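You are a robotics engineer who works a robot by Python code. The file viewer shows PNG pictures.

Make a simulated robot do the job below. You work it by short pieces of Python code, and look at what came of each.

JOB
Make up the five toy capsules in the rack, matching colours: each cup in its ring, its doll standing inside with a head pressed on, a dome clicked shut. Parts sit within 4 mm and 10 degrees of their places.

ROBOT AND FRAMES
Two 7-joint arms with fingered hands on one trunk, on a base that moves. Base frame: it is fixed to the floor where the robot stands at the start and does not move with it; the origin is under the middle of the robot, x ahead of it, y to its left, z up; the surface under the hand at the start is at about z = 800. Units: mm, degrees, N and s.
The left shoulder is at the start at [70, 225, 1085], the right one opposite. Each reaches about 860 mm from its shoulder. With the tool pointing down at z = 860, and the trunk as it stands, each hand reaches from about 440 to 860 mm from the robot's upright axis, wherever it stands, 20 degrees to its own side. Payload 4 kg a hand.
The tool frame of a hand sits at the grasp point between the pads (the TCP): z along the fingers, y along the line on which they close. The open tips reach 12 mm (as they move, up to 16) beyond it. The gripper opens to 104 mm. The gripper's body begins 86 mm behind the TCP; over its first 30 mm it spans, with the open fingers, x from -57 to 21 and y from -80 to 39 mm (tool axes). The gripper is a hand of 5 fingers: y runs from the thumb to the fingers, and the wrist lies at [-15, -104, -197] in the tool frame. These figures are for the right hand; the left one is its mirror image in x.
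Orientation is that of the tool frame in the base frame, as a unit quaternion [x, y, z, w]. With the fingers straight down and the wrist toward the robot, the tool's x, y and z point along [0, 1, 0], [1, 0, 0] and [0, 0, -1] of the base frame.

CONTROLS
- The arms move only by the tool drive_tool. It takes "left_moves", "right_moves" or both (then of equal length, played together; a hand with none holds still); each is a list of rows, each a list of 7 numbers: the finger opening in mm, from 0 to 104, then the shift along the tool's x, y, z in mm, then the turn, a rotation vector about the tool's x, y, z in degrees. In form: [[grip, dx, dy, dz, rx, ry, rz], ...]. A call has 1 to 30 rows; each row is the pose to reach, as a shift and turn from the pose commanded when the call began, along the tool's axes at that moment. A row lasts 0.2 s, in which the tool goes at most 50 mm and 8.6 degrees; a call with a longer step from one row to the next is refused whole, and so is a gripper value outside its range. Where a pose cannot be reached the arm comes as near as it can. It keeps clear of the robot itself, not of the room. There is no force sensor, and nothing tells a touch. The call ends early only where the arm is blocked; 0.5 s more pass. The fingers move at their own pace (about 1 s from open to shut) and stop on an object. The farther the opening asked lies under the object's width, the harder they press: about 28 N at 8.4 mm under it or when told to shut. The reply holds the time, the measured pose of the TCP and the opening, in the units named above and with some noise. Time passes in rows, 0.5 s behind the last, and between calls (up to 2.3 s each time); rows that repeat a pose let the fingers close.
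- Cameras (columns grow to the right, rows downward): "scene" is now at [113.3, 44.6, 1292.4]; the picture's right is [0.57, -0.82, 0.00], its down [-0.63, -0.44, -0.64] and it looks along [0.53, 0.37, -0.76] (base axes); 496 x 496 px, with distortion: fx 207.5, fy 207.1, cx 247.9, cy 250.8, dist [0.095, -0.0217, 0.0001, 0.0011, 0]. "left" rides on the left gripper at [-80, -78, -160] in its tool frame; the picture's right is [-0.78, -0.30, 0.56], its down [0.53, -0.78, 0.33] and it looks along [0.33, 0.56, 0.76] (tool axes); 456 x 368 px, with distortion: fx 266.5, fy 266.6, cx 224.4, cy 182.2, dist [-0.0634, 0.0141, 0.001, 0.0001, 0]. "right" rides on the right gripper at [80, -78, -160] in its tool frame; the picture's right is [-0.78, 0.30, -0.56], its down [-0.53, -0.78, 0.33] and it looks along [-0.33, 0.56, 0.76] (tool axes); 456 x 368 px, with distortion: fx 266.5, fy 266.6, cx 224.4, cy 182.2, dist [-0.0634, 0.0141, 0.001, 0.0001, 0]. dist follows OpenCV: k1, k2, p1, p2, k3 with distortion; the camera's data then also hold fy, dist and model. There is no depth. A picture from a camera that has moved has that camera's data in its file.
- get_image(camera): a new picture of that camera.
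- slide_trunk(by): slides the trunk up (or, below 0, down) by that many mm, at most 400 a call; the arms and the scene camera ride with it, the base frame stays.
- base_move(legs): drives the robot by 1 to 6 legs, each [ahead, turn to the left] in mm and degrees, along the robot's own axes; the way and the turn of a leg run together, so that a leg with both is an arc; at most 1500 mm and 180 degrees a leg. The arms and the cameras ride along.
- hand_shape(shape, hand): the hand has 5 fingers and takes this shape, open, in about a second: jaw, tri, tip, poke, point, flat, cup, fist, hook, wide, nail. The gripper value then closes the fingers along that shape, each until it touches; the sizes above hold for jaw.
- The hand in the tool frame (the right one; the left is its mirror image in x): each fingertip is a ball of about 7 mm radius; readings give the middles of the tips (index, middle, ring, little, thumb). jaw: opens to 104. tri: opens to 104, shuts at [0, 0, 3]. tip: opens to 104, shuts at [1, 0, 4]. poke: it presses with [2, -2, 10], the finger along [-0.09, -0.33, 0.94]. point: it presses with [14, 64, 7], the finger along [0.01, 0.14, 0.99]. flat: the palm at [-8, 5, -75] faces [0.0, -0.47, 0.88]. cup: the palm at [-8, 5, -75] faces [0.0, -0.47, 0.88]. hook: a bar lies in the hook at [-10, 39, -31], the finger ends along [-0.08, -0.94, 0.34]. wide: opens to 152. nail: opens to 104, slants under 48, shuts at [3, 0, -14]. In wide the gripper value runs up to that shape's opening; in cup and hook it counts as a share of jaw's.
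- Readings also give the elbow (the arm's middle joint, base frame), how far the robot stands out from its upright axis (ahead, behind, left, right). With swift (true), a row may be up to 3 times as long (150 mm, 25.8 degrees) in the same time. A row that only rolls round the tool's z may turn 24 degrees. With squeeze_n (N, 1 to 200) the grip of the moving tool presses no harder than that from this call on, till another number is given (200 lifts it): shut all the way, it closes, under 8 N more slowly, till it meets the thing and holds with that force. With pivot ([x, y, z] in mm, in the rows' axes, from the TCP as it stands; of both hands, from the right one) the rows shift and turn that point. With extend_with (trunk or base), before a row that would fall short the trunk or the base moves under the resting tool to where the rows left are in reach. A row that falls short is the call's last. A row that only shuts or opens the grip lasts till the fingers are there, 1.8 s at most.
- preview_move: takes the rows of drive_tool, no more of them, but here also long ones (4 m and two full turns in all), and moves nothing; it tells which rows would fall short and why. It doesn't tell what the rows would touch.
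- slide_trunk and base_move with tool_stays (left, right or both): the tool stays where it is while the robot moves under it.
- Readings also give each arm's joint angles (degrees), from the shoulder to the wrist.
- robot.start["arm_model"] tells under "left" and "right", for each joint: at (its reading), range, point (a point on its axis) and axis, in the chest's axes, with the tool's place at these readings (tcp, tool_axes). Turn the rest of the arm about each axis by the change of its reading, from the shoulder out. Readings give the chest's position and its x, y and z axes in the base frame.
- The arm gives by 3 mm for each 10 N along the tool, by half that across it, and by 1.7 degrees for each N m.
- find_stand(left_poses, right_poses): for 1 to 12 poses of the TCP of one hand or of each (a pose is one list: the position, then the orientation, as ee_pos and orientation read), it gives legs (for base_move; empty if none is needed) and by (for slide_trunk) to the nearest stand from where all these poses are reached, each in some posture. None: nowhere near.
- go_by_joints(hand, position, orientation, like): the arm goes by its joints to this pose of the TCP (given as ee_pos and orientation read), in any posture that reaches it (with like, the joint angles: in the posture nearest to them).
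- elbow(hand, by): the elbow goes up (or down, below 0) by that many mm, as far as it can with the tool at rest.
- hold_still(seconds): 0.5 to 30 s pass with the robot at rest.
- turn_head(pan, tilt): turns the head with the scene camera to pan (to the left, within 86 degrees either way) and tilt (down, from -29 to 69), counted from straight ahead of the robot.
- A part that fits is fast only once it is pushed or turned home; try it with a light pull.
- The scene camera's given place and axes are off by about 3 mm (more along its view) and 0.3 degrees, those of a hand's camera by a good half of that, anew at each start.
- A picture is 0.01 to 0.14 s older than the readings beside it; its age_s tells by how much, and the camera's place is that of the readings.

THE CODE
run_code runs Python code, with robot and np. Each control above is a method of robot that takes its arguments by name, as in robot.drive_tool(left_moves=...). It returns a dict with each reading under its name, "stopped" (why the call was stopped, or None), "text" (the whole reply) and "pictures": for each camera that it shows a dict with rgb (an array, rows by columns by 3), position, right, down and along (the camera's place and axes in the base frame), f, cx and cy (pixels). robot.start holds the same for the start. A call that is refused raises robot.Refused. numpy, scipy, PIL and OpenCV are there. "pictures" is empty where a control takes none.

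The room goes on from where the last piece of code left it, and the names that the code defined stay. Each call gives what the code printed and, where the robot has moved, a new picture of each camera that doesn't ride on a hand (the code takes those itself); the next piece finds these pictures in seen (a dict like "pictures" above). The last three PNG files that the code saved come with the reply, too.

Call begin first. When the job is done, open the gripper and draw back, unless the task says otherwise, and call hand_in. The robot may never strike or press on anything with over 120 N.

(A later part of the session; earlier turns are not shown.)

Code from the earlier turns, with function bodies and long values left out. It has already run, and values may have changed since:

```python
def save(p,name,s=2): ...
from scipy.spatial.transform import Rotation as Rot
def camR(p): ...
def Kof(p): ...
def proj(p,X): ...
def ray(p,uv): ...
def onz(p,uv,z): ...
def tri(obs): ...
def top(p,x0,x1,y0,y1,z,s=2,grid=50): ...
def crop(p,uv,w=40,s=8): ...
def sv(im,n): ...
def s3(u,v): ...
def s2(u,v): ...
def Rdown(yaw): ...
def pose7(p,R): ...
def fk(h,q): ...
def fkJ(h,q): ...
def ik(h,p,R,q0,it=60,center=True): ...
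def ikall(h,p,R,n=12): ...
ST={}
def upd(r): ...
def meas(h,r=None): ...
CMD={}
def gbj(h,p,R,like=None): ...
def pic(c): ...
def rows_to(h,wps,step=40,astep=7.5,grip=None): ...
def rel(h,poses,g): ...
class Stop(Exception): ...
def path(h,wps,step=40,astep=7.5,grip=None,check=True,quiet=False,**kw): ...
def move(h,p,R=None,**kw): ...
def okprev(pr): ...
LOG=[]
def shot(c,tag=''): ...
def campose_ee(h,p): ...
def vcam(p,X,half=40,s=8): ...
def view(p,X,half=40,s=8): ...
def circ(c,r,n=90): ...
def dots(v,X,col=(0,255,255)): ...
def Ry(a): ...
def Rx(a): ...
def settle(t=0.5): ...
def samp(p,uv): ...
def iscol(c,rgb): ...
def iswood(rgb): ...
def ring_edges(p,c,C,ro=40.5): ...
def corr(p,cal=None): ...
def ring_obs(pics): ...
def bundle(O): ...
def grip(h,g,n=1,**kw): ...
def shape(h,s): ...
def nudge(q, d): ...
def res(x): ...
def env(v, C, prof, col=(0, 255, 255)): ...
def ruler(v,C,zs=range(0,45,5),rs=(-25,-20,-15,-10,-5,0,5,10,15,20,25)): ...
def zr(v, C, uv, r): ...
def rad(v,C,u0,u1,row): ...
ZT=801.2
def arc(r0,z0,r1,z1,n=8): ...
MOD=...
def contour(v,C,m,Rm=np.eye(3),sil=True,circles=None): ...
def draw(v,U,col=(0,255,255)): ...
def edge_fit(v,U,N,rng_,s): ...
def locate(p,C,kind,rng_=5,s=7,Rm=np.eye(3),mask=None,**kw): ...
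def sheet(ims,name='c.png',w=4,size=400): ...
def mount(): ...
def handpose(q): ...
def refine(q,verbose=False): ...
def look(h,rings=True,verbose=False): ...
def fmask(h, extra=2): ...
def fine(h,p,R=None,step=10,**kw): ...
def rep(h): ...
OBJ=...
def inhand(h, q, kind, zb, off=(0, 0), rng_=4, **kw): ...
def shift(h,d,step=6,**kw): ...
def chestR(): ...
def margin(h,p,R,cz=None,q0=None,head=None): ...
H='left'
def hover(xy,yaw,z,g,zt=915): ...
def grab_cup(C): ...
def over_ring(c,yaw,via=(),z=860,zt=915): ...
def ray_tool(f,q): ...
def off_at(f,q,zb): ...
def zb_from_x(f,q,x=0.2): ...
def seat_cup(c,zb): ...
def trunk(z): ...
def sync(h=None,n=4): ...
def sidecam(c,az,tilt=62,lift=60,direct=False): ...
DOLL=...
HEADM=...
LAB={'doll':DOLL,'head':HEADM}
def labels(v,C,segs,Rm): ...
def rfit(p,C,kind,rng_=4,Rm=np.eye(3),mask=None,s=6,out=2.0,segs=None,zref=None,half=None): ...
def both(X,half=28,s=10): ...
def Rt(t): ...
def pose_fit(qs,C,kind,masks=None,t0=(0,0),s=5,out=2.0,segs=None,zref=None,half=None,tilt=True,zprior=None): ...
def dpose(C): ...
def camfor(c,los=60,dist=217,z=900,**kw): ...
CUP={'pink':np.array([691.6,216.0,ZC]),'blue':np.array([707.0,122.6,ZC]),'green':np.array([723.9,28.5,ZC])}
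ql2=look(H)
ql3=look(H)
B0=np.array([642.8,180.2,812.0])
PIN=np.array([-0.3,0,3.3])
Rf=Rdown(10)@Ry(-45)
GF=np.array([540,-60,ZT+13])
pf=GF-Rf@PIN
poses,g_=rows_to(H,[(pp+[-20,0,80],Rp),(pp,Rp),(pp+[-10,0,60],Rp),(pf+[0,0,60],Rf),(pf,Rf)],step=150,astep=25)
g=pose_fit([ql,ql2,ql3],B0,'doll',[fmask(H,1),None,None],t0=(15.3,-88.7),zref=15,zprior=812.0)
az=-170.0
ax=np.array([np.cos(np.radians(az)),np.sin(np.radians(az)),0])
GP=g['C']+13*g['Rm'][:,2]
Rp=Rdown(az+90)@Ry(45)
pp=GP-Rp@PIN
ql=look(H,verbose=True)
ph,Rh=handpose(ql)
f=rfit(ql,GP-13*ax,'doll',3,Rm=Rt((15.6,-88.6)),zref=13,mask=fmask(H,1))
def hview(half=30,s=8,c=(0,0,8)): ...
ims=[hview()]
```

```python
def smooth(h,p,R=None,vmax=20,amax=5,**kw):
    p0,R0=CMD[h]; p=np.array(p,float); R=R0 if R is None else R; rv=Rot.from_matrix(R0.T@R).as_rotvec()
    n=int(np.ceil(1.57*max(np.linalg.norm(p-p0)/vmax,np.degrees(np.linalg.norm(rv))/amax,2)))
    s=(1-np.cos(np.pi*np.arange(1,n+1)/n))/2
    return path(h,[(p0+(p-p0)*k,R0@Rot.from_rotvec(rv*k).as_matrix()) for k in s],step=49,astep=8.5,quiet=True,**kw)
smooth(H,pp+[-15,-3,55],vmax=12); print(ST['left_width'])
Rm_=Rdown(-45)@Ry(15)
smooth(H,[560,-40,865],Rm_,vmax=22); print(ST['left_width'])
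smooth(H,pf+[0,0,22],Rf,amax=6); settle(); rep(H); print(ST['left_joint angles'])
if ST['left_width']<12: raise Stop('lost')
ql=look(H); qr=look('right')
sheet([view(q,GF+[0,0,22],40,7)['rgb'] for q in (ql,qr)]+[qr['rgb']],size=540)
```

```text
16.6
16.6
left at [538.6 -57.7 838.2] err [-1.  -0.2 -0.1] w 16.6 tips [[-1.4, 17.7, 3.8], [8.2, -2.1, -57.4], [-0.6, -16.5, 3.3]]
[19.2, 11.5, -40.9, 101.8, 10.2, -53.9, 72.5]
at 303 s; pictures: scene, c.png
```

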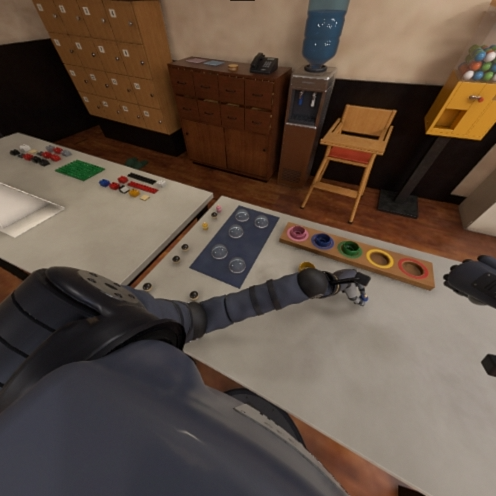

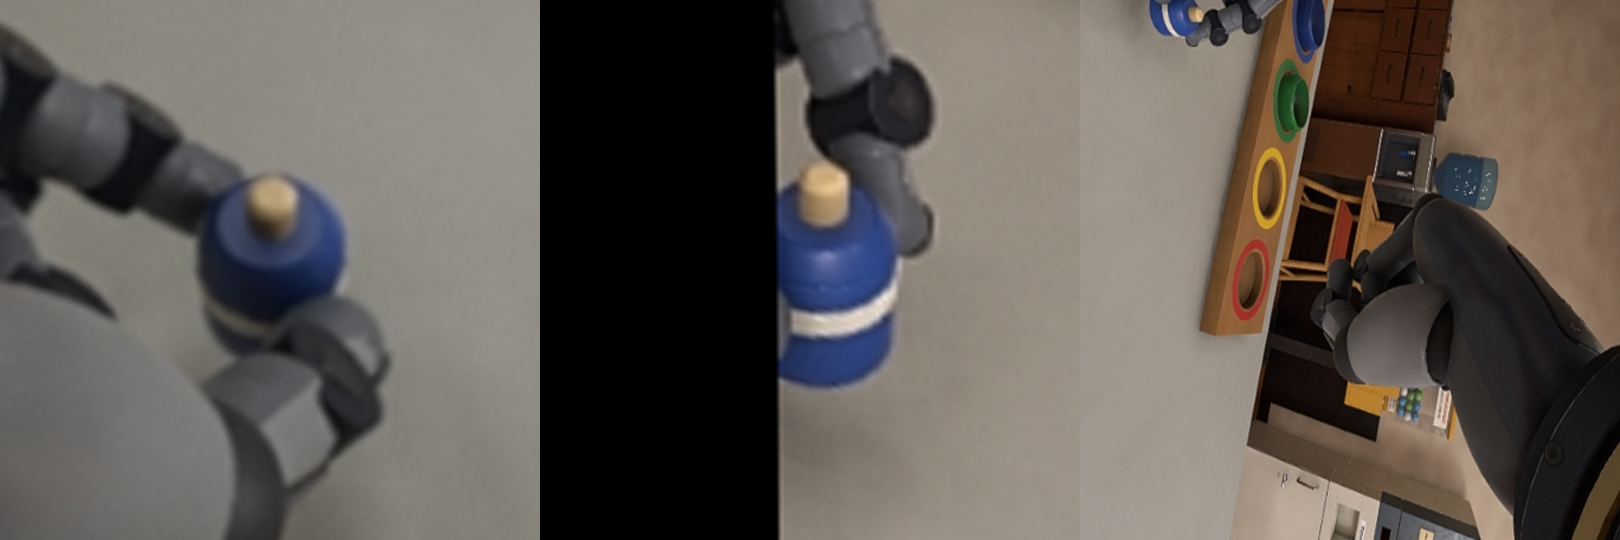

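```python
def camat(X,los,dist=217,z=880,**kw):
    a=np.radians(los); sidecam([X[0]-dist*np.cos(a),X[1]-dist*np.sin(a),z],los-23,**kw)
camat(GF,88,205,875)
g=dpose(GF+[0,0,22-13])
sheet(g['ims']+[view(corr(LOG[-1]),GF+[0,0,22],70,4)['rgb']],size=540)
```

```text
right tcp [ 646.8 -105.5  869.7] [  86.   37. -126.   74.   25.   35.  -17.] elbow [344.5, -408.0, 1163.1]
doll [540.2 -62.3 822.8] tilt [-3.   3.9] off [ 7.   0.1 15. ] axis(tool) deg [-38.6   4.4] w 17.8
at 307 s; pictures: scene, c.png
```

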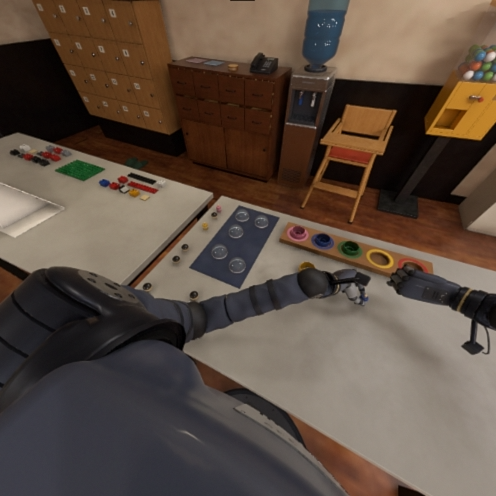

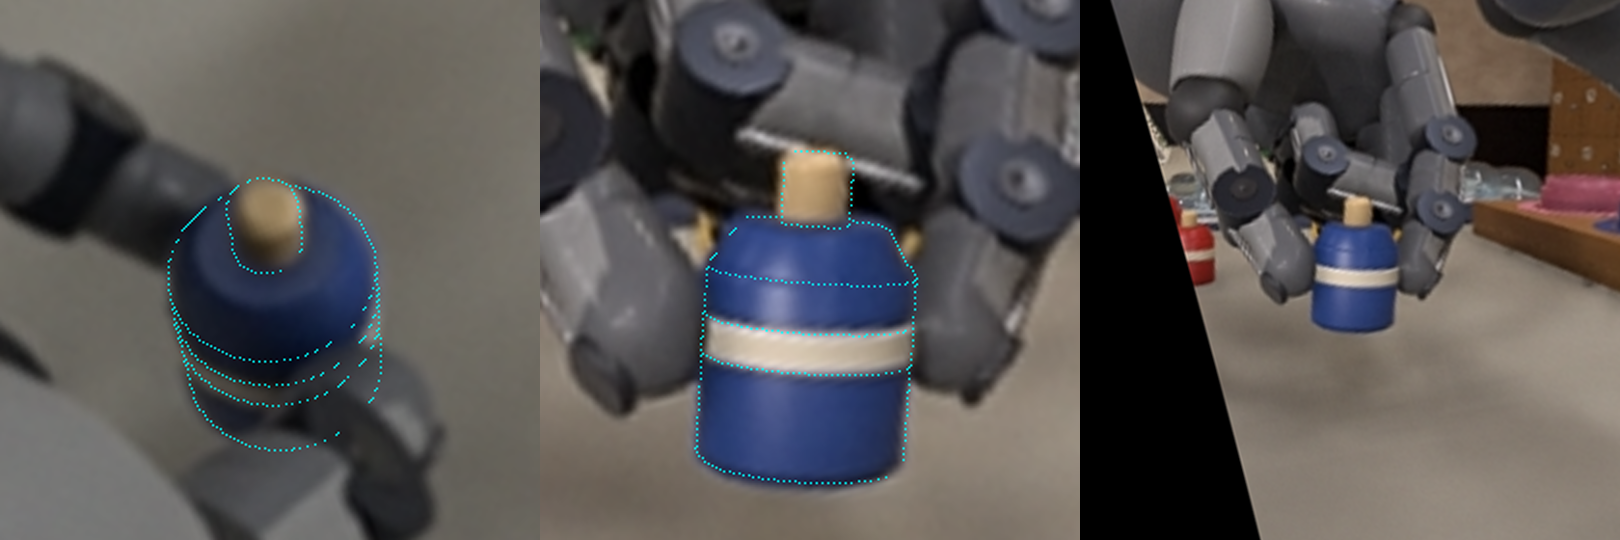

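```python
def turn_about(h,X,Rw,d=(0,0,0),**kw):
    p0,R0=CMD[h]; return fine(h,np.array(X)+Rw@(p0-X)+d,Rw@R0,**kw)
turn_about(H,g['C'],Rt(-0.7*g['t']),(0,0,-16),step=6); settle()
g=dpose(g['C']+[0,0,-16])
shift(H,[0,0,ZT-0.7-g['C'][2]],step=2); settle(); rep(H)
g2=dpose(np.r_[g['C'][:2],ZT])
sheet(g['ims']+g2['ims'])
```

```text
doll [540.  -61.5 804.8] tilt [-0.2 -3.8] off [ 7.9  1.5 15.9] axis(tool) deg [-38.7  -0.8] w 15.5
left at [537.7 -58.8 817.3] err [-1.1 -0.7 -0.8] w 15.5 tips [[-1.2, 16.7, 4.1], [8.2, -2.1, -57.4], [0.4, -16.3, 2.7]]
doll [540.1 -62.1 801.2] tilt [-0.8 -3. ] off [ 7.8  1.2 15.9] axis(tool) deg [-38.4   0. ] w 15.5
at 309 s; pictures: scene, c.png
```

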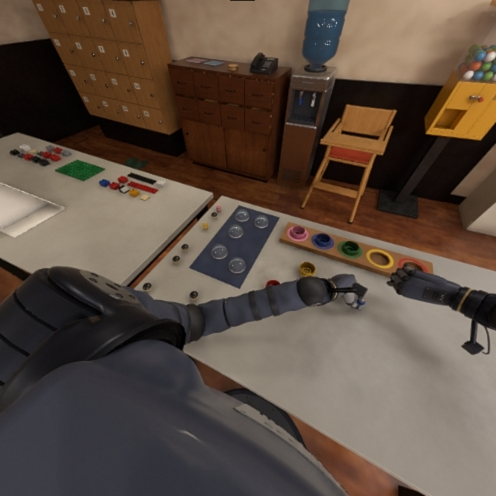

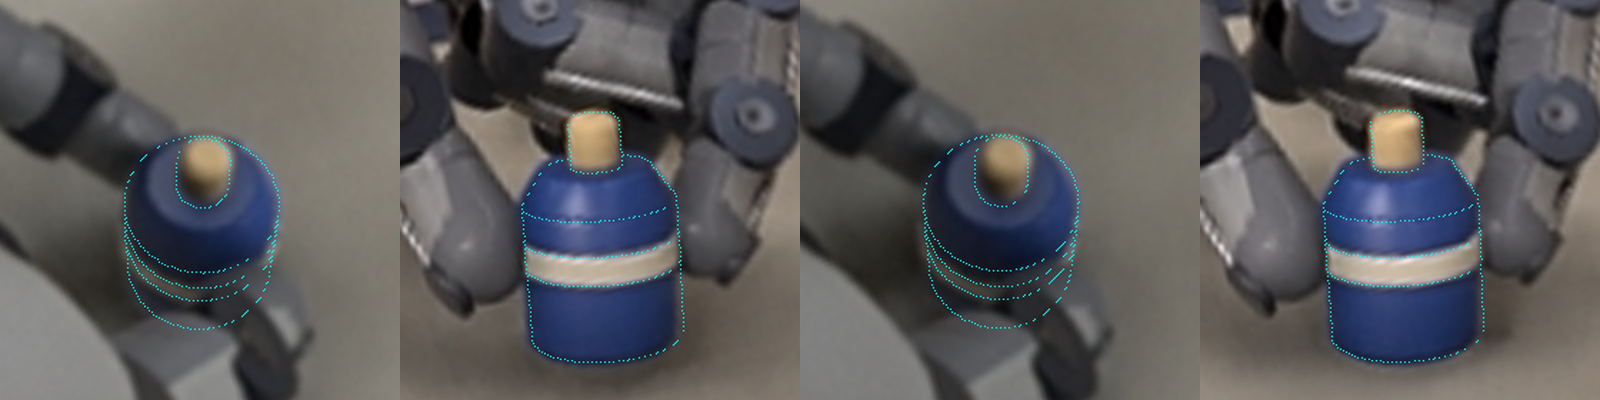

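```python
shift(H,[0,0,-0.6]); grip(H,40); settle()
R=CMD[H][1]; shift(H,-R[:,2]*25+[0,0,25],step=8); shift(H,[0,0,40],step=20); settle()
qr=look('right'); f=rfit(qr,g2['C'],'doll'); print(f['C'])
move(H,[520,-20,920],Rdown(-15)); shape(H,'tri'); grip(H,40); settle()
ql=look(H); f2=rfit(ql,g2['C'],'doll',mask=fmask(H)); print(f2['C'],ql['nring']); OBJ['doll_blue']=list(f2['C'][:2])
sheet([f['im'],f2['im']],size=500)
```

```text
[539.2 -62.7 801.2]
left at [520.4 -19.2 919.4] err [ 0.4  0.8 -0.6] rot [ 0.1 -0.1  0. ] w 38.6 q [ 48  13 -56 107  22 -95  47] chest z 1188.7
[539.4 -61.6 801.2] 89
at 320 s; pictures: scene, c.png
```

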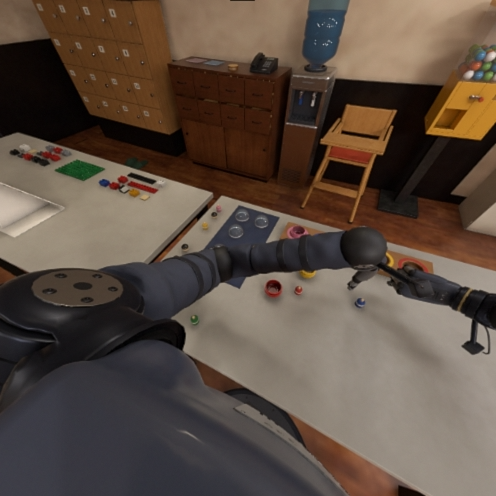

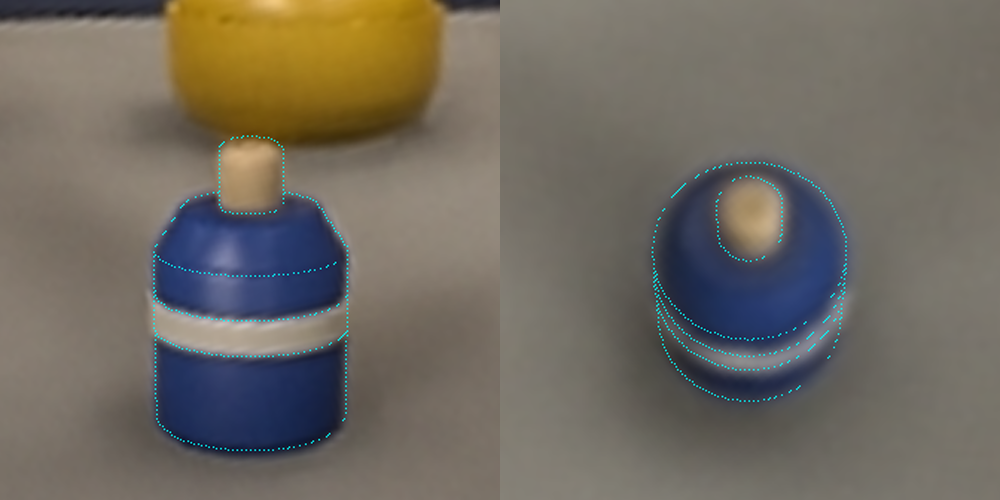

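```python
HEADS={1:[212,503],2:[275,357],3:[341,518],4:[395,531],5:[598,563]}
def rel_fit(kind,C,rng_=4,zb=None):
    q=look(H); f=rfit(q,C,kind,rng_,mask=fmask(H,1)); ph,Rh=handpose(q); f['off']=Rh.T@(f['C']-ph); f['ph']=ph; f['q']=q
    return f
def approach(kind,xy,yaw,zg,g,zh):
    hover(xy,yaw,zh+12,g); sync()
    f=rel_fit(kind,list(xy)+[ZT],7); C=f['C']; print(kind,C,'score %.2f'%f['score'])
    fine(H,[C[0],C[1],zh]); settle(); f2=rel_fit(kind,C); print(kind,f2['C'],'off',f2['off'])
    return (f['C']+f2['C'])/2,[f['im'],f2['im']]
move(H,[480,250,930],Rdown(-20),quiet=True)
C,ims=approach('head',HEADS[4],-25,816.8,40,845)
sheet(ims,size=500)
```

```text
hover [393.5 531.3 857.1] w 40.4 q [ 34 101 -69  97 136 -27 -60] chest 1191.2
sync left [-1.5  0.6  1.8] [0.11, -0.2, 0.09] sd [0.6 0.8 0.6]
head [395.7 530.6 801.2] score 0.36
head [395.5 529.6 801.2] off [ 0.3 -0.9 44. ]
at 330 s; pictures: scene, c.png
```

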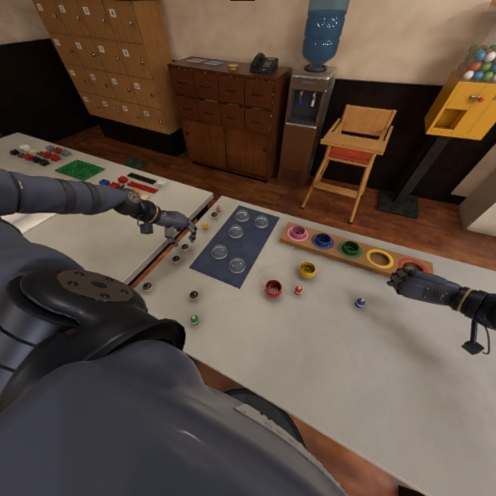

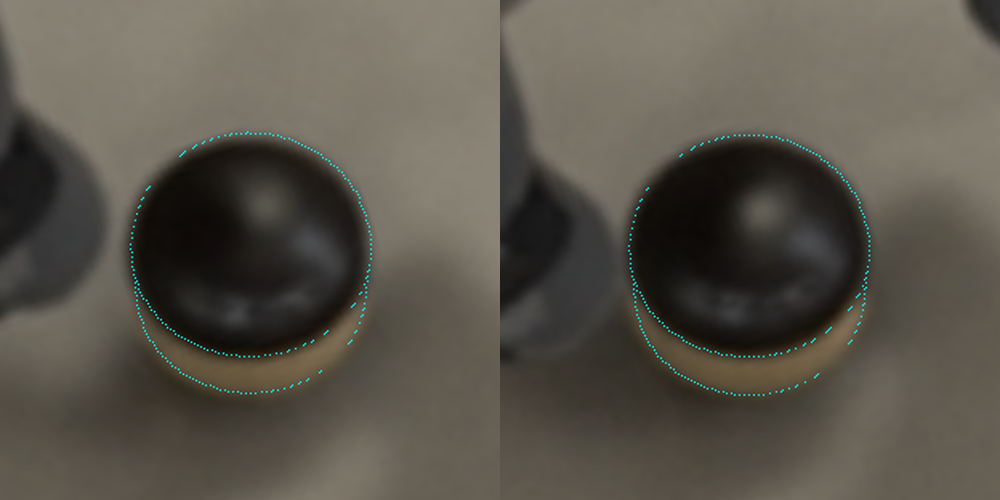

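```python
def grab_head(C,zg=816.3,sq=6):
    R=CMD[H][1]; p=np.r_[C[:2],0]-R[:,1]*0.8
    fine(H,p+[0,0,828],step=8); fine(H,p+[0,0,zg],step=4); settle(); ims=[hview()]
    f0=rel_fit('head',C,3); print('before',f0['off'])
    grip(H,10,squeeze_n=sq); settle(); rep(H); ims.append(hview())
    fine(H,p+[0,0,zg+5],step=3); settle(2); rep(H); ims.append(hview())
    return ims,f0['off']
ims,offH=grab_head(C)
sheet(ims,size=500)
```

```text
before [ 0.9  0.2 14.4]
left at [394.7 529.  813.8] err [-0.2 -1.5 -2.5] w 20.7 tips [[-8.4, 15.9, 4.0], [8.0, 17.1, 3.8], [-0.1, -17.4, 3.6]]
left at [392.9 529.9 820.6] err [-2.  -0.6 -0.7] w 20.7 tips [[-8.4, 15.9, 4.0], [8.0, 17.1, 3.8], [-0.1, -17.4, 3.6]]
at 337 s; pictures: scene, c.png
```

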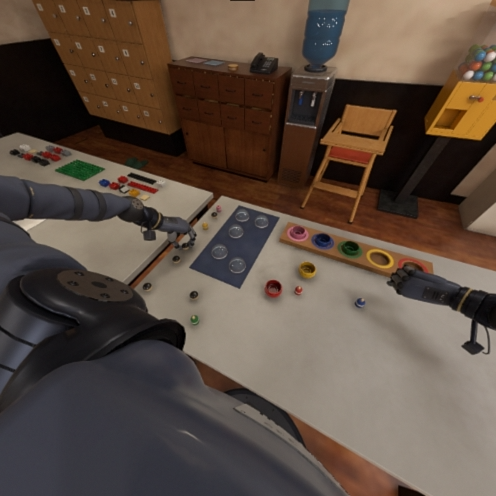

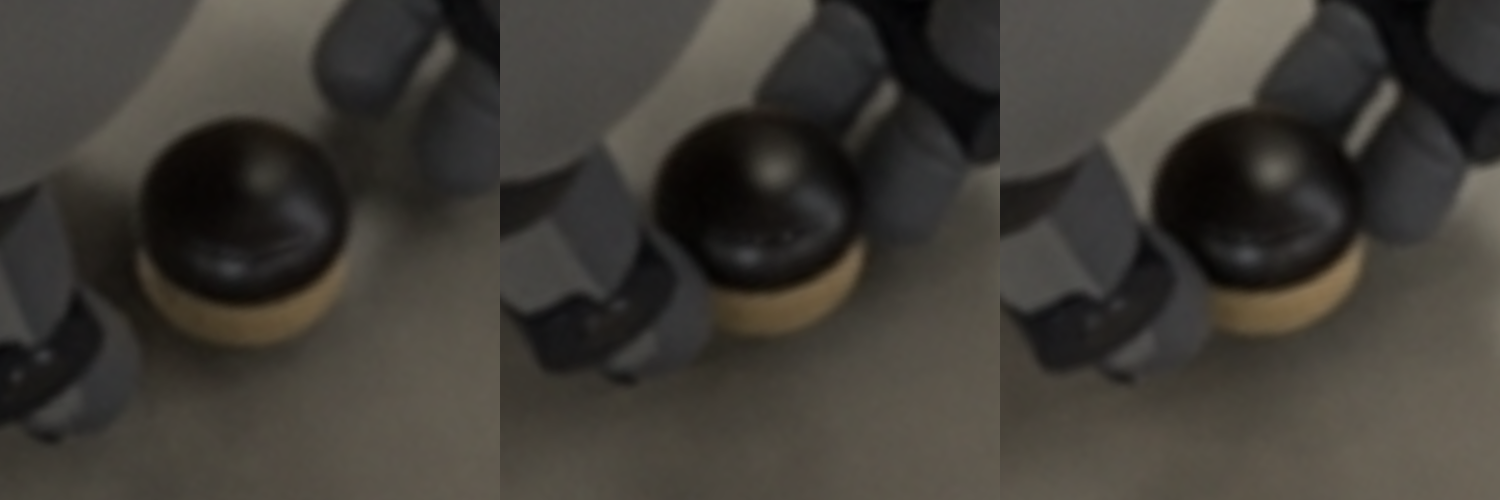

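```python
def carry(p,R,zt=905,via=(),vmax=30):
    p0=CMD[H][0]; smooth(H,[p0[0],p0[1],zt],vmax=20)
    for pv,Rv in via: smooth(H,pv,Rv,vmax=vmax)
    smooth(H,[p[0],p[1],zt],R,vmax=vmax); smooth(H,p,vmax=15); settle()
D=np.array(OBJ['doll_blue']+[ZT]); R=Rdown(-10)
carry(np.r_[D[:2],856]-R[:,1]*1.5,R); sync(); rep(H); print(ST['left_joint angles'])
ql=look(H); qr=look('right')
Hc=CMD[H][0]+R@np.array([0,1.5,14.4])
gh=pose_fit([ql,qr],Hc,'head',[fmask(H,0.5)]*2); ph,Rh=handpose(ql); print('head',gh['C'],gh['t'],Rh.T@(gh['C']-ph))
sheet(gh['ims']+[view(q,D+[0,0,35],40,7)['rgb'] for q in (ql,qr)],w=2,size=560)
```

```text
sync left [-0.5 -2.  -1.2] [-0.12, 0.14, 0.01] sd [0.6 0.6 0.6]
left at [538.1 -59.7 856.1] err [0.1 1.7 0.1] w 19.5 tips [[-9.0, 14.9, 3.4], [9.1, 16.4, 2.9], [-0.1, -17.4, 3.6]]
[45.1, 6.0, -60.7, 93.7, 13.5, -87.5, 52.9]
head [539.9 -60.3 841.8] [-1.1 -0.4] [ 0.6  2.2 14.3]
at 351 s; pictures: scene, c.png
```

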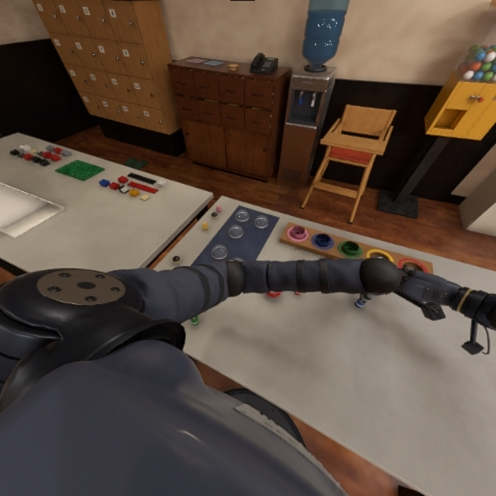

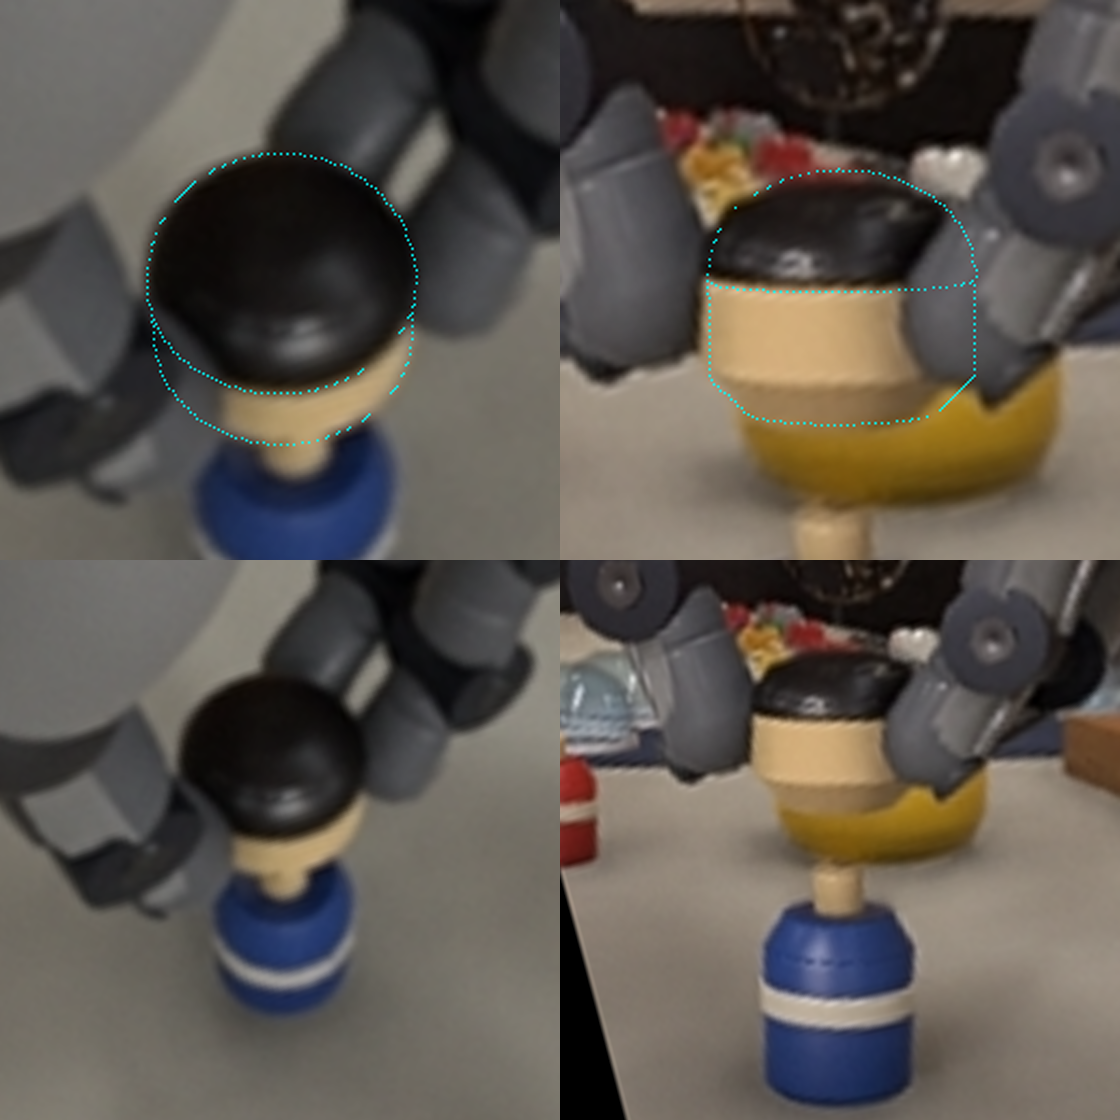

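```python
hp=arc(12.4,13,0,21.6)
HEADM[:]=[(9,0,12.3,3.4,4),(12.3,3.4,12.3,12.3,1),(12.4,12.3,12.4,13,2)]+[(a_[0],a_[1],b_[0],b_[1],2) for a_,b_ in zip(hp[:-1],hp[1:])]
def ballmask(X,r):
    def f(v,U):
        d=ray(v,U); w=np.array(X)-v['position']; return np.linalg.norm(w-d*(d@w)[:,None],axis=1)>r
    return f
def AND(*fs): return lambda v,U: np.logical_and.reduce([f(v,U) for f in fs])
def snap(q,f,C):
    # shifts the camera so that its ray to the fitted part passes through the part's known place
    X=np.array(C)+[0,0,f['zref']]; d=ray(f['v'],f['uv'])[0]; w=X-q['position']; s=w-d*(d@w)
    return nudge(q,np.r_[s,0,0,0]),s
def head_on_doll(D,off,useR=True,tilt=True):
    Hc=CMD[H][0]+CMD[H][1]@off; qs=[];ims=[]
    for h in ((H,'right') if useR else (H,)):
        q=look(h,rings=False); f=rfit(q,D,'doll',4,mask=AND(fmask(H,1),ballmask(Hc+[0,0,10],15.5))); q2,s=snap(q,f,D); qs.append(q2); ims.append(f['im'])
    ph,Rh=handpose(qs[0]); Hc=ph+Rh@off
    g=pose_fit(qs,Hc,'head',[fmask(H,0.5)]*len(qs),out=1.2,tilt=tilt,zprior=None if useR else Hc[2])
    g['off']=Rh.T@(g['C']-ph); g['e']=g['C']-D; g['ims']=ims+g['ims']; g['qs']=qs
    print('head-doll',g['e'],'tilt',g['t'],'off',g['off'],'hand-cmd',ph-CMD[H][0],'w',ST[H+'_width']); return g
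g=head_on_doll(D,np.array([0.4,2,14.3]))
shift(H,[-g['e'][0],-g['e'][1],34.5-g['e'][2]],step=3); settle()
g=head_on_doll(D,g['off'])
sheet(g['ims'])
```

```text
head-doll [ 1.   2.1 41.3] tilt [ 1.1 -2.1] off [ 0.9  2.5 13.9] hand-cmd [-0.1  1.4  0.4] w 19.5
head-doll [-0.6 -0.6 34.6] tilt [-1.3  0.6] off [ 0.9  2.  14.1] hand-cmd [-0.2  0.7  0.7] w 18.8
at 352 s; pictures: scene, c.png
```

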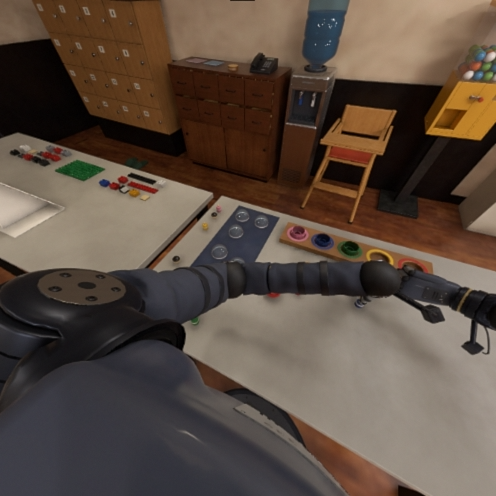

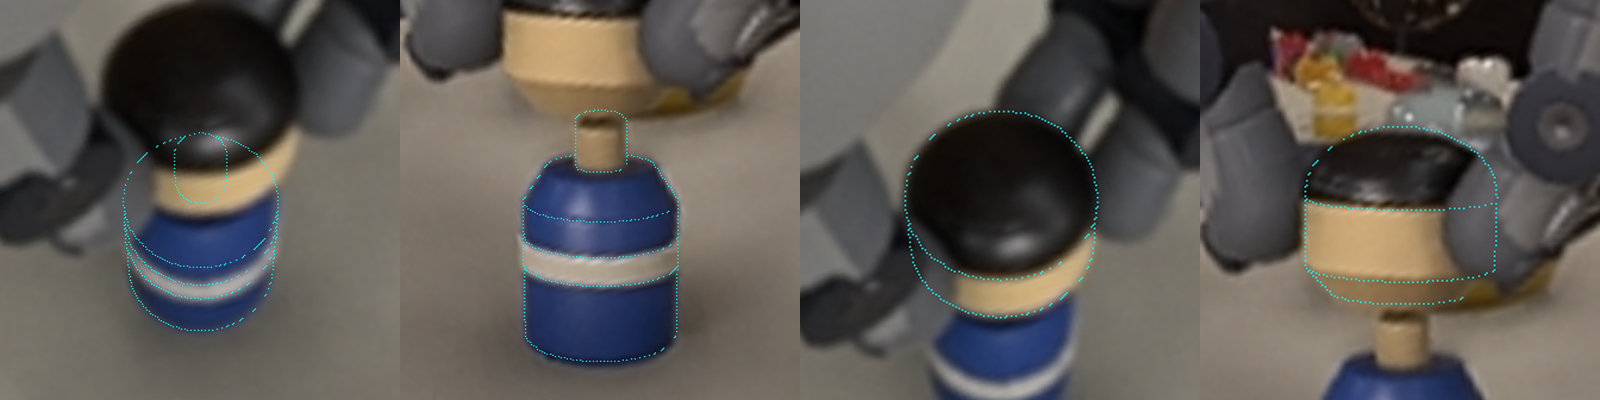

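```python
off=g['off']; ims=[]
shift(H,[0.4,0.4,-1.5],step=2)
for dz in (-2.5,-2.5,-2):
    shift(H,[0,0,dz],step=1.3); settle(); g=head_on_doll(D,off); ims+= [view(g['qs'][1],D+[0,0,27],28,8)['rgb']]; print('   cmd z',CMD[H][0][2],'nominal',CMD[H][0][2]-off[2]-ZT)
sheet(ims+[view(g['qs'][0],D+[0,0,27],28,8)['rgb']])
```

```text
head-doll [ 0.3  0.1 32.5] tilt [-0.2 -0.7] off [ 0.7  1.9 13.4] hand-cmd [0.4 1.2 1.8] w 20.1
   cmd z 845.2013826110825 nominal 29.928884532096845
head-doll [ 0.2  0.  31.2] tilt [-1.3 -0.7] off [ 1.   2.2 14.3] hand-cmd [0.  0.8 4. ] w 20.1
   cmd z 842.7013826110825 nominal 27.428884532096845
head-doll [ 0.1  0.2 30.6] tilt [-2.3 -0.1] off [ 0.6  1.7 13.2] hand-cmd [0.4 1.4 4.4] w 20.3
   cmd z 840.7013826110825 nominal 25.428884532096845
at 356 s; pictures: scene, c.png
```

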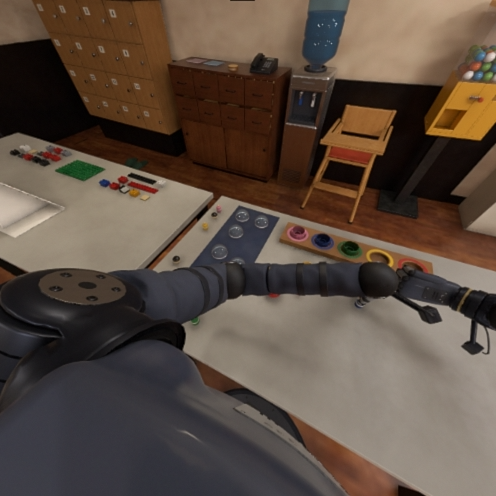

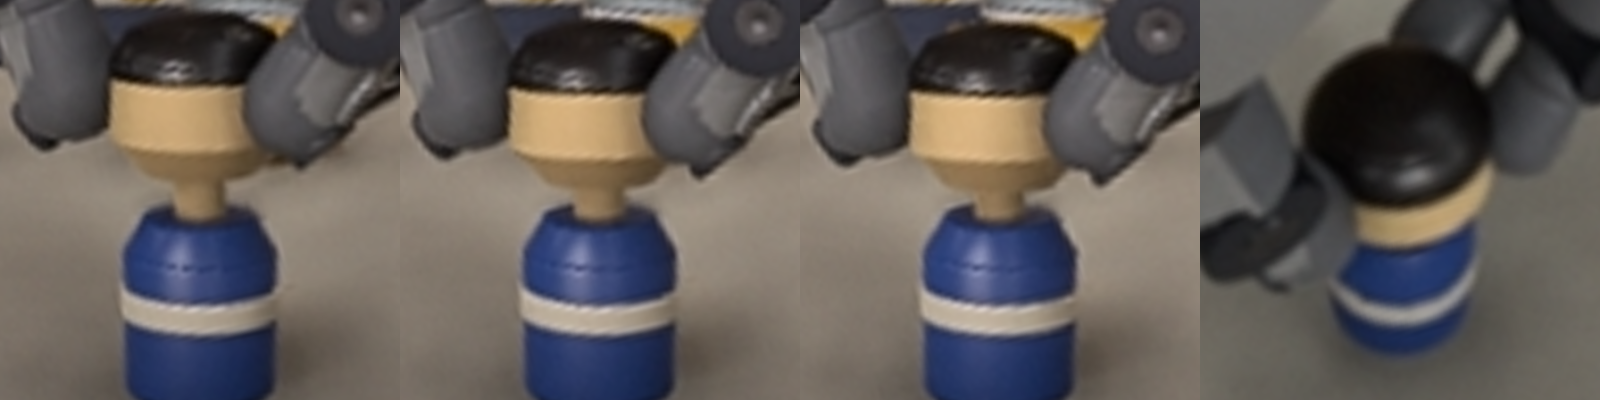

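```python
grip(H,10,squeeze_n=18); ims=[]
for dz in (0,-1.5,-1.5):
    if dz: shift(H,[0,0,dz],step=1)
    settle(); g=head_on_doll(D,np.array([0.7,1.9,13.3])); ims+= [view(g['qs'][1],D+[0,0,27],28,8)['rgb']]; print('   cmd z',CMD[H][0][2],'nominal',CMD[H][0][2]-off[2]-ZT,'ee',meas(H)[0]-CMD[H][0])
    if np.abs(g['t']).max()>7 or g['e'][2]<26.5: break
sheet(ims+[view(g['qs'][0],D+[0,0,27],28,8)['rgb']])
```

```text
head-doll [ 0.4  0.2 30.4] tilt [-2.4  1. ] off [ 0.9  2.3 13.2] hand-cmd [0.1 1.2 4.1] w 17.9
   cmd z 840.7013826110825 nominal 25.428884532096845 ee [-0.2  0.1  2.5]
head-doll [ 0.3  0.2 30. ] tilt [-1.7  1.3] off [ 0.6  1.9 12.2] hand-cmd [0.3 1.4 4.2] w 17.9
   cmd z 839.2013826110825 nominal 23.928884532096845 ee [-0.8 -0.4  3.2]
head-doll [ 0.4  0.4 28.8] tilt [-1.6  1.2] off [ 1.   2.1 12.7] hand-cmd [0.2 1.2 4.9] w 18.0
   cmd z 837.7013826110825 nominal 22.428884532096845 ee [1.2 0.3 4.7]
at 360 s; pictures: scene, c.png
```

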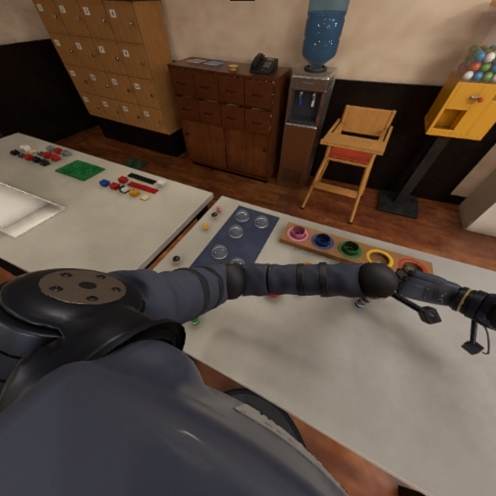

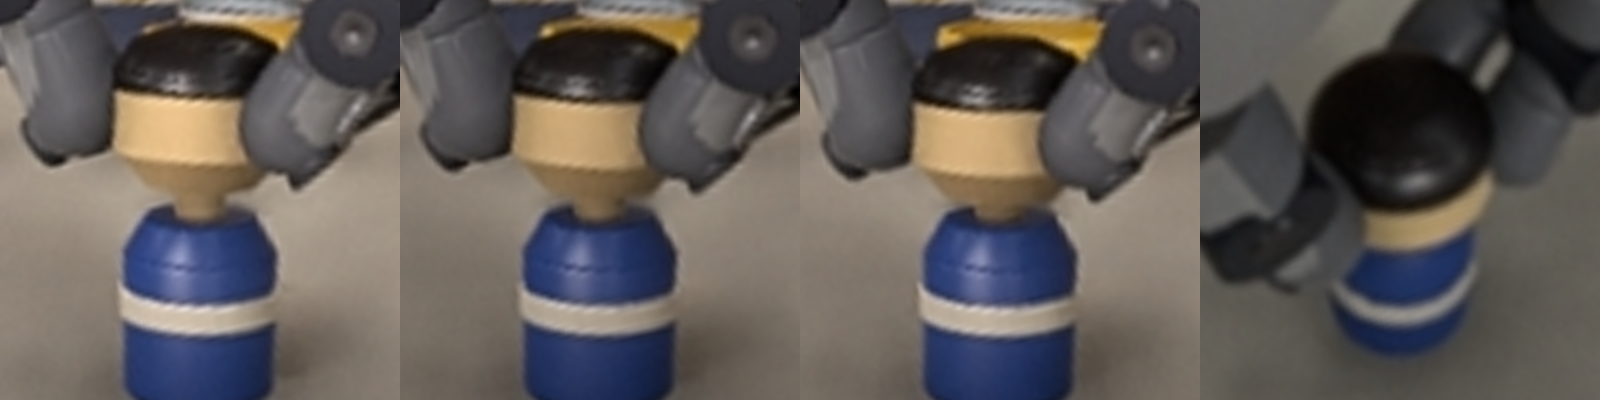

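```python
ims=[]
for dz in (-1.5,-1.5,-1.5,-1.5):
    shift(H,[0,0,dz],step=1)
    settle(); g=head_on_doll(D,np.array([0.7,1.9,12.5])); ims+= [view(g['qs'][1],D+[0,0,27],28,8)['rgb']]; print('   cmd z',CMD[H][0][2],'nominal',CMD[H][0][2]-off[2]-ZT,'ee',meas(H)[0]-CMD[H][0])
    if np.abs(g['t']).max()>7 or (meas(H)[0]-CMD[H][0])[2]>7: break
sheet(ims)
```

```text
head-doll [ 0.6  0.1 28. ] tilt [-1.7 -0.3] off [ 0.8  2.  11.6] hand-cmd [0.5 1.1 4.6] w 18.4
   cmd z 836.2013826110825 nominal 20.928884532096845 ee [ 0.2 -0.4  5.6]
head-doll [-1.1  0.4 25.4] tilt [-2.2  3.3] off [ 0.7  0.5 12.3] hand-cmd [0.3 1.2 4.2] w 18.4
   cmd z 834.7013826110825 nominal 19.428884532096845 ee [0.4 1.1 5.1]
head-doll [-0.6  0.5 25.4] tilt [-0.9  2.1] off [ 1.5  1.1 12.7] hand-cmd [0.  0.7 6.1] w 18.5
   cmd z 833.2013826110825 nominal 17.928884532096845 ee [ 0.7 -0.7  5.4]
head-doll [-0.4  0.4 25.4] tilt [-0.9  1.3] off [ 1.6  1.6 12.6] hand-cmd [-0.2  0.6  7.6] w 18.6
   cmd z 831.7013826110825 nominal 16.428884532096845 ee [ 0.4 -0.7  6.7]
at 364 s; pictures: scene, c.png
```

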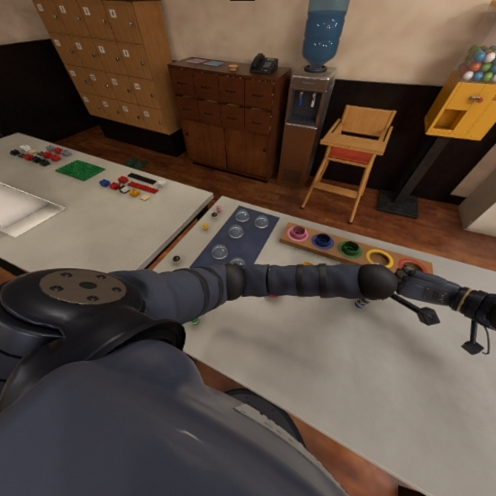

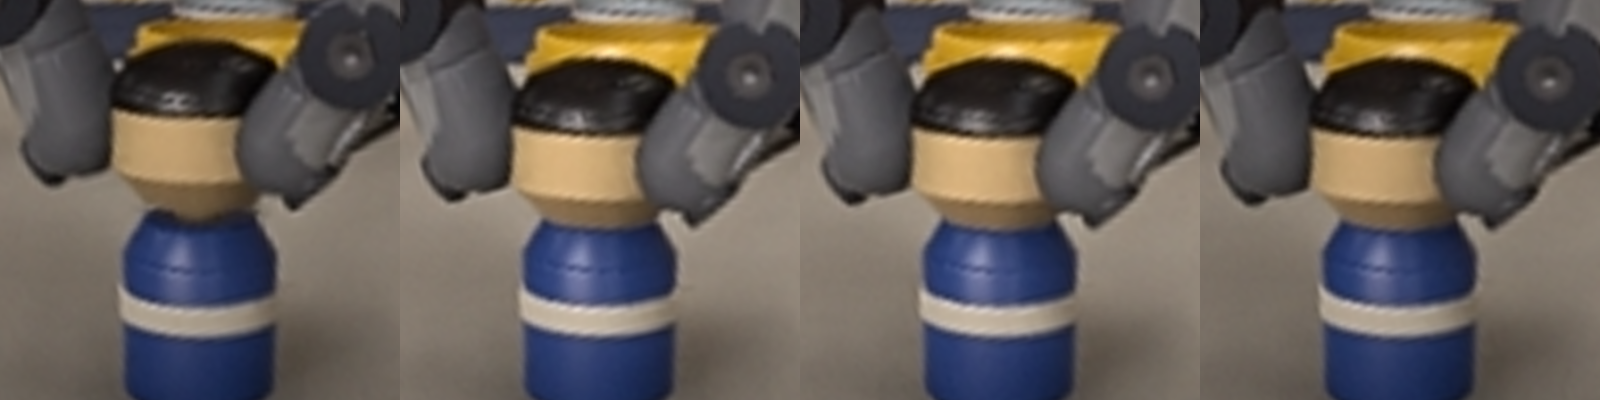

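```python
FULL=DOLL[:5]+[(r0,z0+25.4,r1,z1+25.4,{4:5,1:3,2:6}[l]) for r0,z0,r1,z1,l in HEADM]
LAB['full']=FULL; MOD['full']=dict(zref=23,half=32)
shift(H,[0,0,6],step=2); grip(H,32); settle()
shift(H,[0,0,ZT+25.4+15.3-0.7-CMD[H][0][2]],step=2); settle()
ims=[view(look('right',False),D+[0,0,24],30,8)['rgb']]
grip(H,10,squeeze_n=8); settle(); rep(H)
ims+=[view(look('right',False),D+[0,0,24],30,8)['rgb']]
shift(H,[0,0,5],step=2); settle(3)
def fpose(C,useR=True,t0=(0,0),rings=True):
    qs=[look(H,rings)]+([look('right',rings)] if useR else []); g=pose_fit(qs,C,'full',[fmask(H,.5)]*len(qs),out=1.5,t0=t0,zprior=None if useR else C[2]); ph,Rh=handpose(qs[0])
    g['off']=Rh.T@(g['C']-ph); g['ax']=Rh.T@g['Rm'][:,2]; g['qs']=qs
    print('doll',g['C'],'tilt',g['t'],'off',g['off'],'axis(tool) deg',np.degrees(g['ax'][:2]),'hand-cmd',ph-CMD[H][0],'w',ST[H+'_width']); return g
g=fpose(D+[0,0,5])
sheet(ims+g['ims'])
```

```text
left at [537.9 -63.6 840.7] err [ 0.5 -0.5 -0.5] w 20.6 tips [[-8.8, 16.0, 3.3], [9.4, 16.3, 4.5], [-0.1, -16.8, 1.7]]
doll [538.3 -62.8 806.8] tilt [-2.8  1.6] off [-0.1  1.2 39.9] axis(tool) deg [2.9 1. ] hand-cmd [-0.2  0.7  0.5] w 20.5
at 374 s; pictures: scene, c.png
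```

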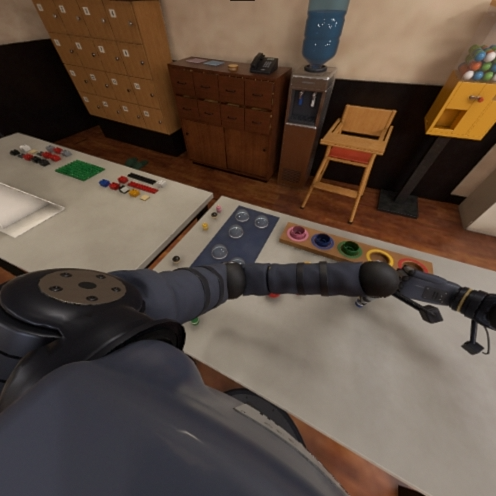

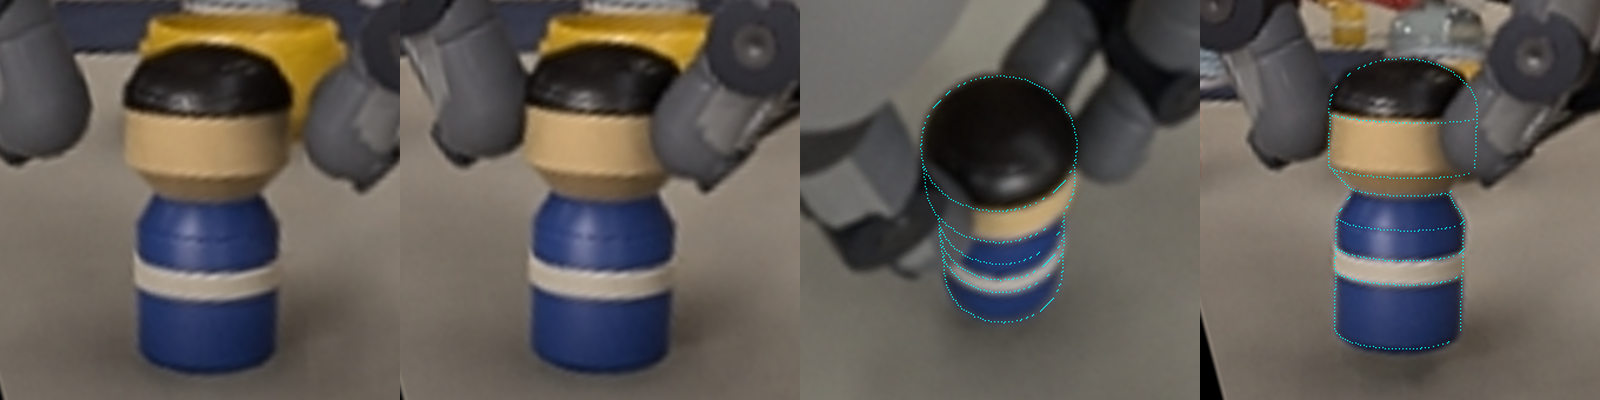

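```python
offD=g['off']
smooth(H,CMD[H][0]+[0,0,60],vmax=15)
camfor('blue')
R=Rdown(-25); p=np.r_[CUP['blue'][:2],845]-R@offD
carry(p,R,zt=905,vmax=25); rep(H)
g=fpose(np.r_[CUP['blue'][:2],845]); print(g['C']-CUP['blue'])
sheet(g['ims'],size=600)
```

```text
right tcp [773.9  20.2 894.4] [  78.   12. -106.   53.   27.    0.   -8.] elbow [388.4, -271.0, 1118.1]
Traceback (most recent call last):
  File "code60", line 6, in <module>
    carry(p,R,zt=905,vmax=25); rep(H)
    ~~~~~^^^^^^^^^^^^^^^^^^^^
  File "code54", line 5, in carry
    smooth(H,[p[0],p[1],zt],R,vmax=vmax); smooth(H,p,vmax=15); settle()
    ~~~~~~^^^^^^^^^^^^^^^^^^^^^^^^^^^^^^
  File "code48", line 6, in smooth
    return path(h,[(p0+(p-p0)*k,R0@Rot.from_rotvec(rv*k).as_matrix()) for k in s],step=49,astep=8.5,quiet=True,**kw)
  File "code9", line 27, in path
    if not okprev(pr): raise Stop('preview: '+pr['text'])
                       ^^^^^^^^^^^^^^^^^^^^^^^^^^^^^^^^^^
Stop: preview: left hand would fall short: row 4, 5, 6, 7, 8, 9, 10, 11, 12, 13, 14, 15, 16 (row 4: the arm would meet the other arm; short by 13.0 mm and 1.0 degrees; another posture of the arm reaches the last pose; with extend_with the robot looks for a place from which the rows are in reach)
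left fingertips at the last pose, as now bent (base frame): [[716.0, 109.0, 903.0], [725.0, 124.0, 903.0], [712.0, 148.0, 971.0], [717.0, 159.0, 977.0], [690.0, 130.0, 904.0]]
at 380 s; pictures: scene
```

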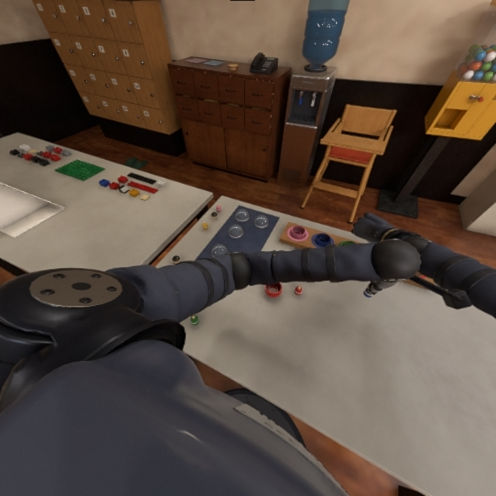

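```python
carry(p,R,zt=905,via=[([530,90,905],Rdown(-20))],vmax=25); rep(H)
g=fpose(np.r_[CUP['blue'][:2],845]); print(g['C']-CUP['blue'])
sheet(g['ims'],size=600)
```

```text
left at [705.9 124.3 885.9] err [0.  1.1 1. ] w 20.1 tips [[-9.2, 15.3, 2.6], [8.5, 17.1, 2.6], [0.3, -17.7, 2.6]]
doll [707.4 121.2 846.1] tilt [-0.5 -0.1] off [-2.8  2.1 39.6] axis(tool) deg [ 0.5 -0.1] hand-cmd [0.6 1.4 0.7] w 20.1
[ 0.4 -1.4 38.6]
at 388 s; pictures: scene, c.png
```

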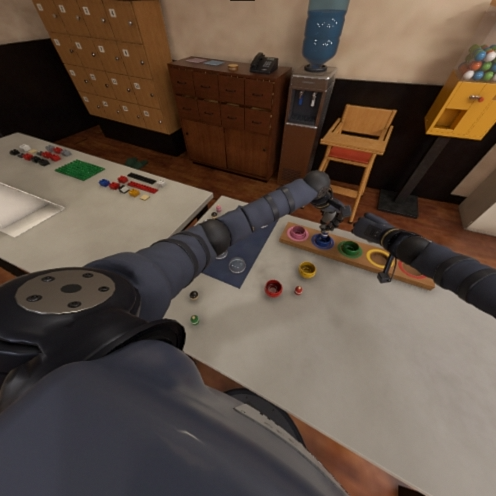

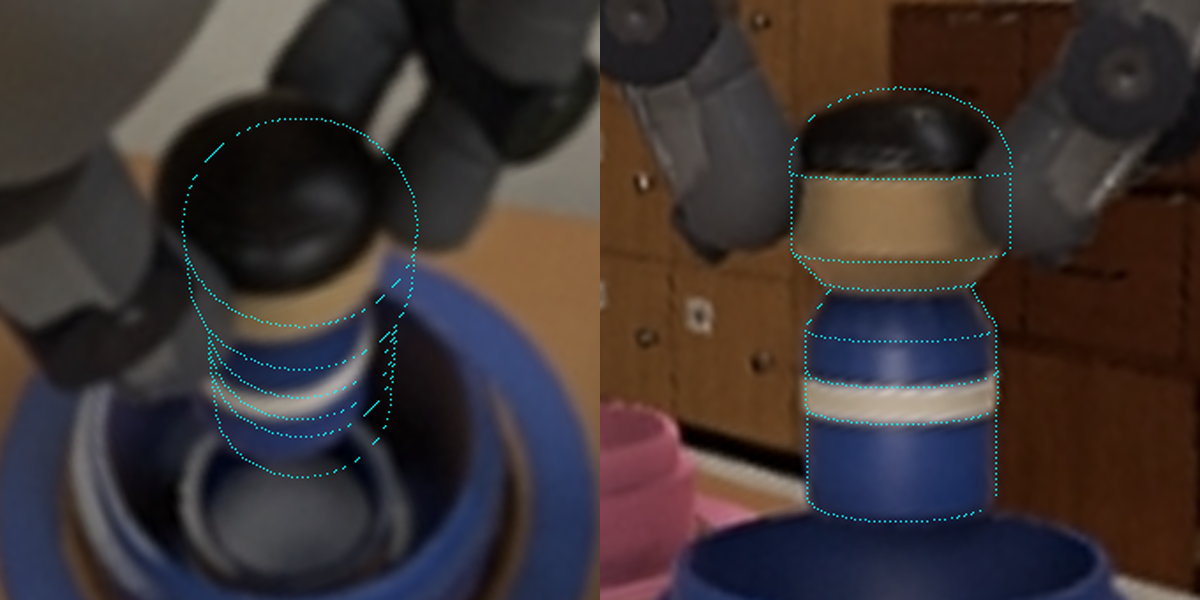

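```python
def fpose(off,useR=True,rings=True,qs=None):
    qs=qs or [look(H,rings)]+([look('right',rings)] if useR else []); ph,Rh=handpose(qs[0]); C=ph+Rh@off
    fs=[rfit(q,C,'full',3,mask=fmask(H,.5),out=1.5,s=5) for q in qs]
    if len(qs)>1: X,e=tri([(f['v'],f['uv']) for f in fs]); C=X-[0,0,23]
    else: C=fs[0]['C']
    g=pose_fit(qs,C,'full',[fmask(H,.5)]*len(qs),out=1.5,zprior=None if len(qs)>1 else C[2])
    g['off']=Rh.T@(g['C']-ph); g['ax']=Rh.T@g['Rm'][:,2]; g['qs']=qs; g['C0']=C
    print('doll (upright fit)',C,'| free',g['C'],'tilt',g['t'],'off',g['off'],'hand-cmd',ph-CMD[H][0],'w',ST[H+'_width']); return g
g=fpose(offD,qs=g['qs']); print(g['C']-CUP['blue'])
for q in g['qs']: print(locate(q,CUP['blue'],'cup',2,mask=AND(fmask(H),ballmask(g['C']+[0,0,10],16),ballmask(g['C']+[0,0,35],16)))['C'])
sheet(g['ims'],size=600)
```

```text
doll (upright fit) [709.4 125.4 845.3] | free [708.9 124.8 845. ] tilt [-1.8  1.3] off [ 1.1  1.9 40.7] hand-cmd [0.6 1.4 0.7] w 20.1
[ 1.9  2.2 37.5]
[706.9 122.7 807.5]
[706.7 122.3 807.5]
at 388 s; pictures: c.png
```

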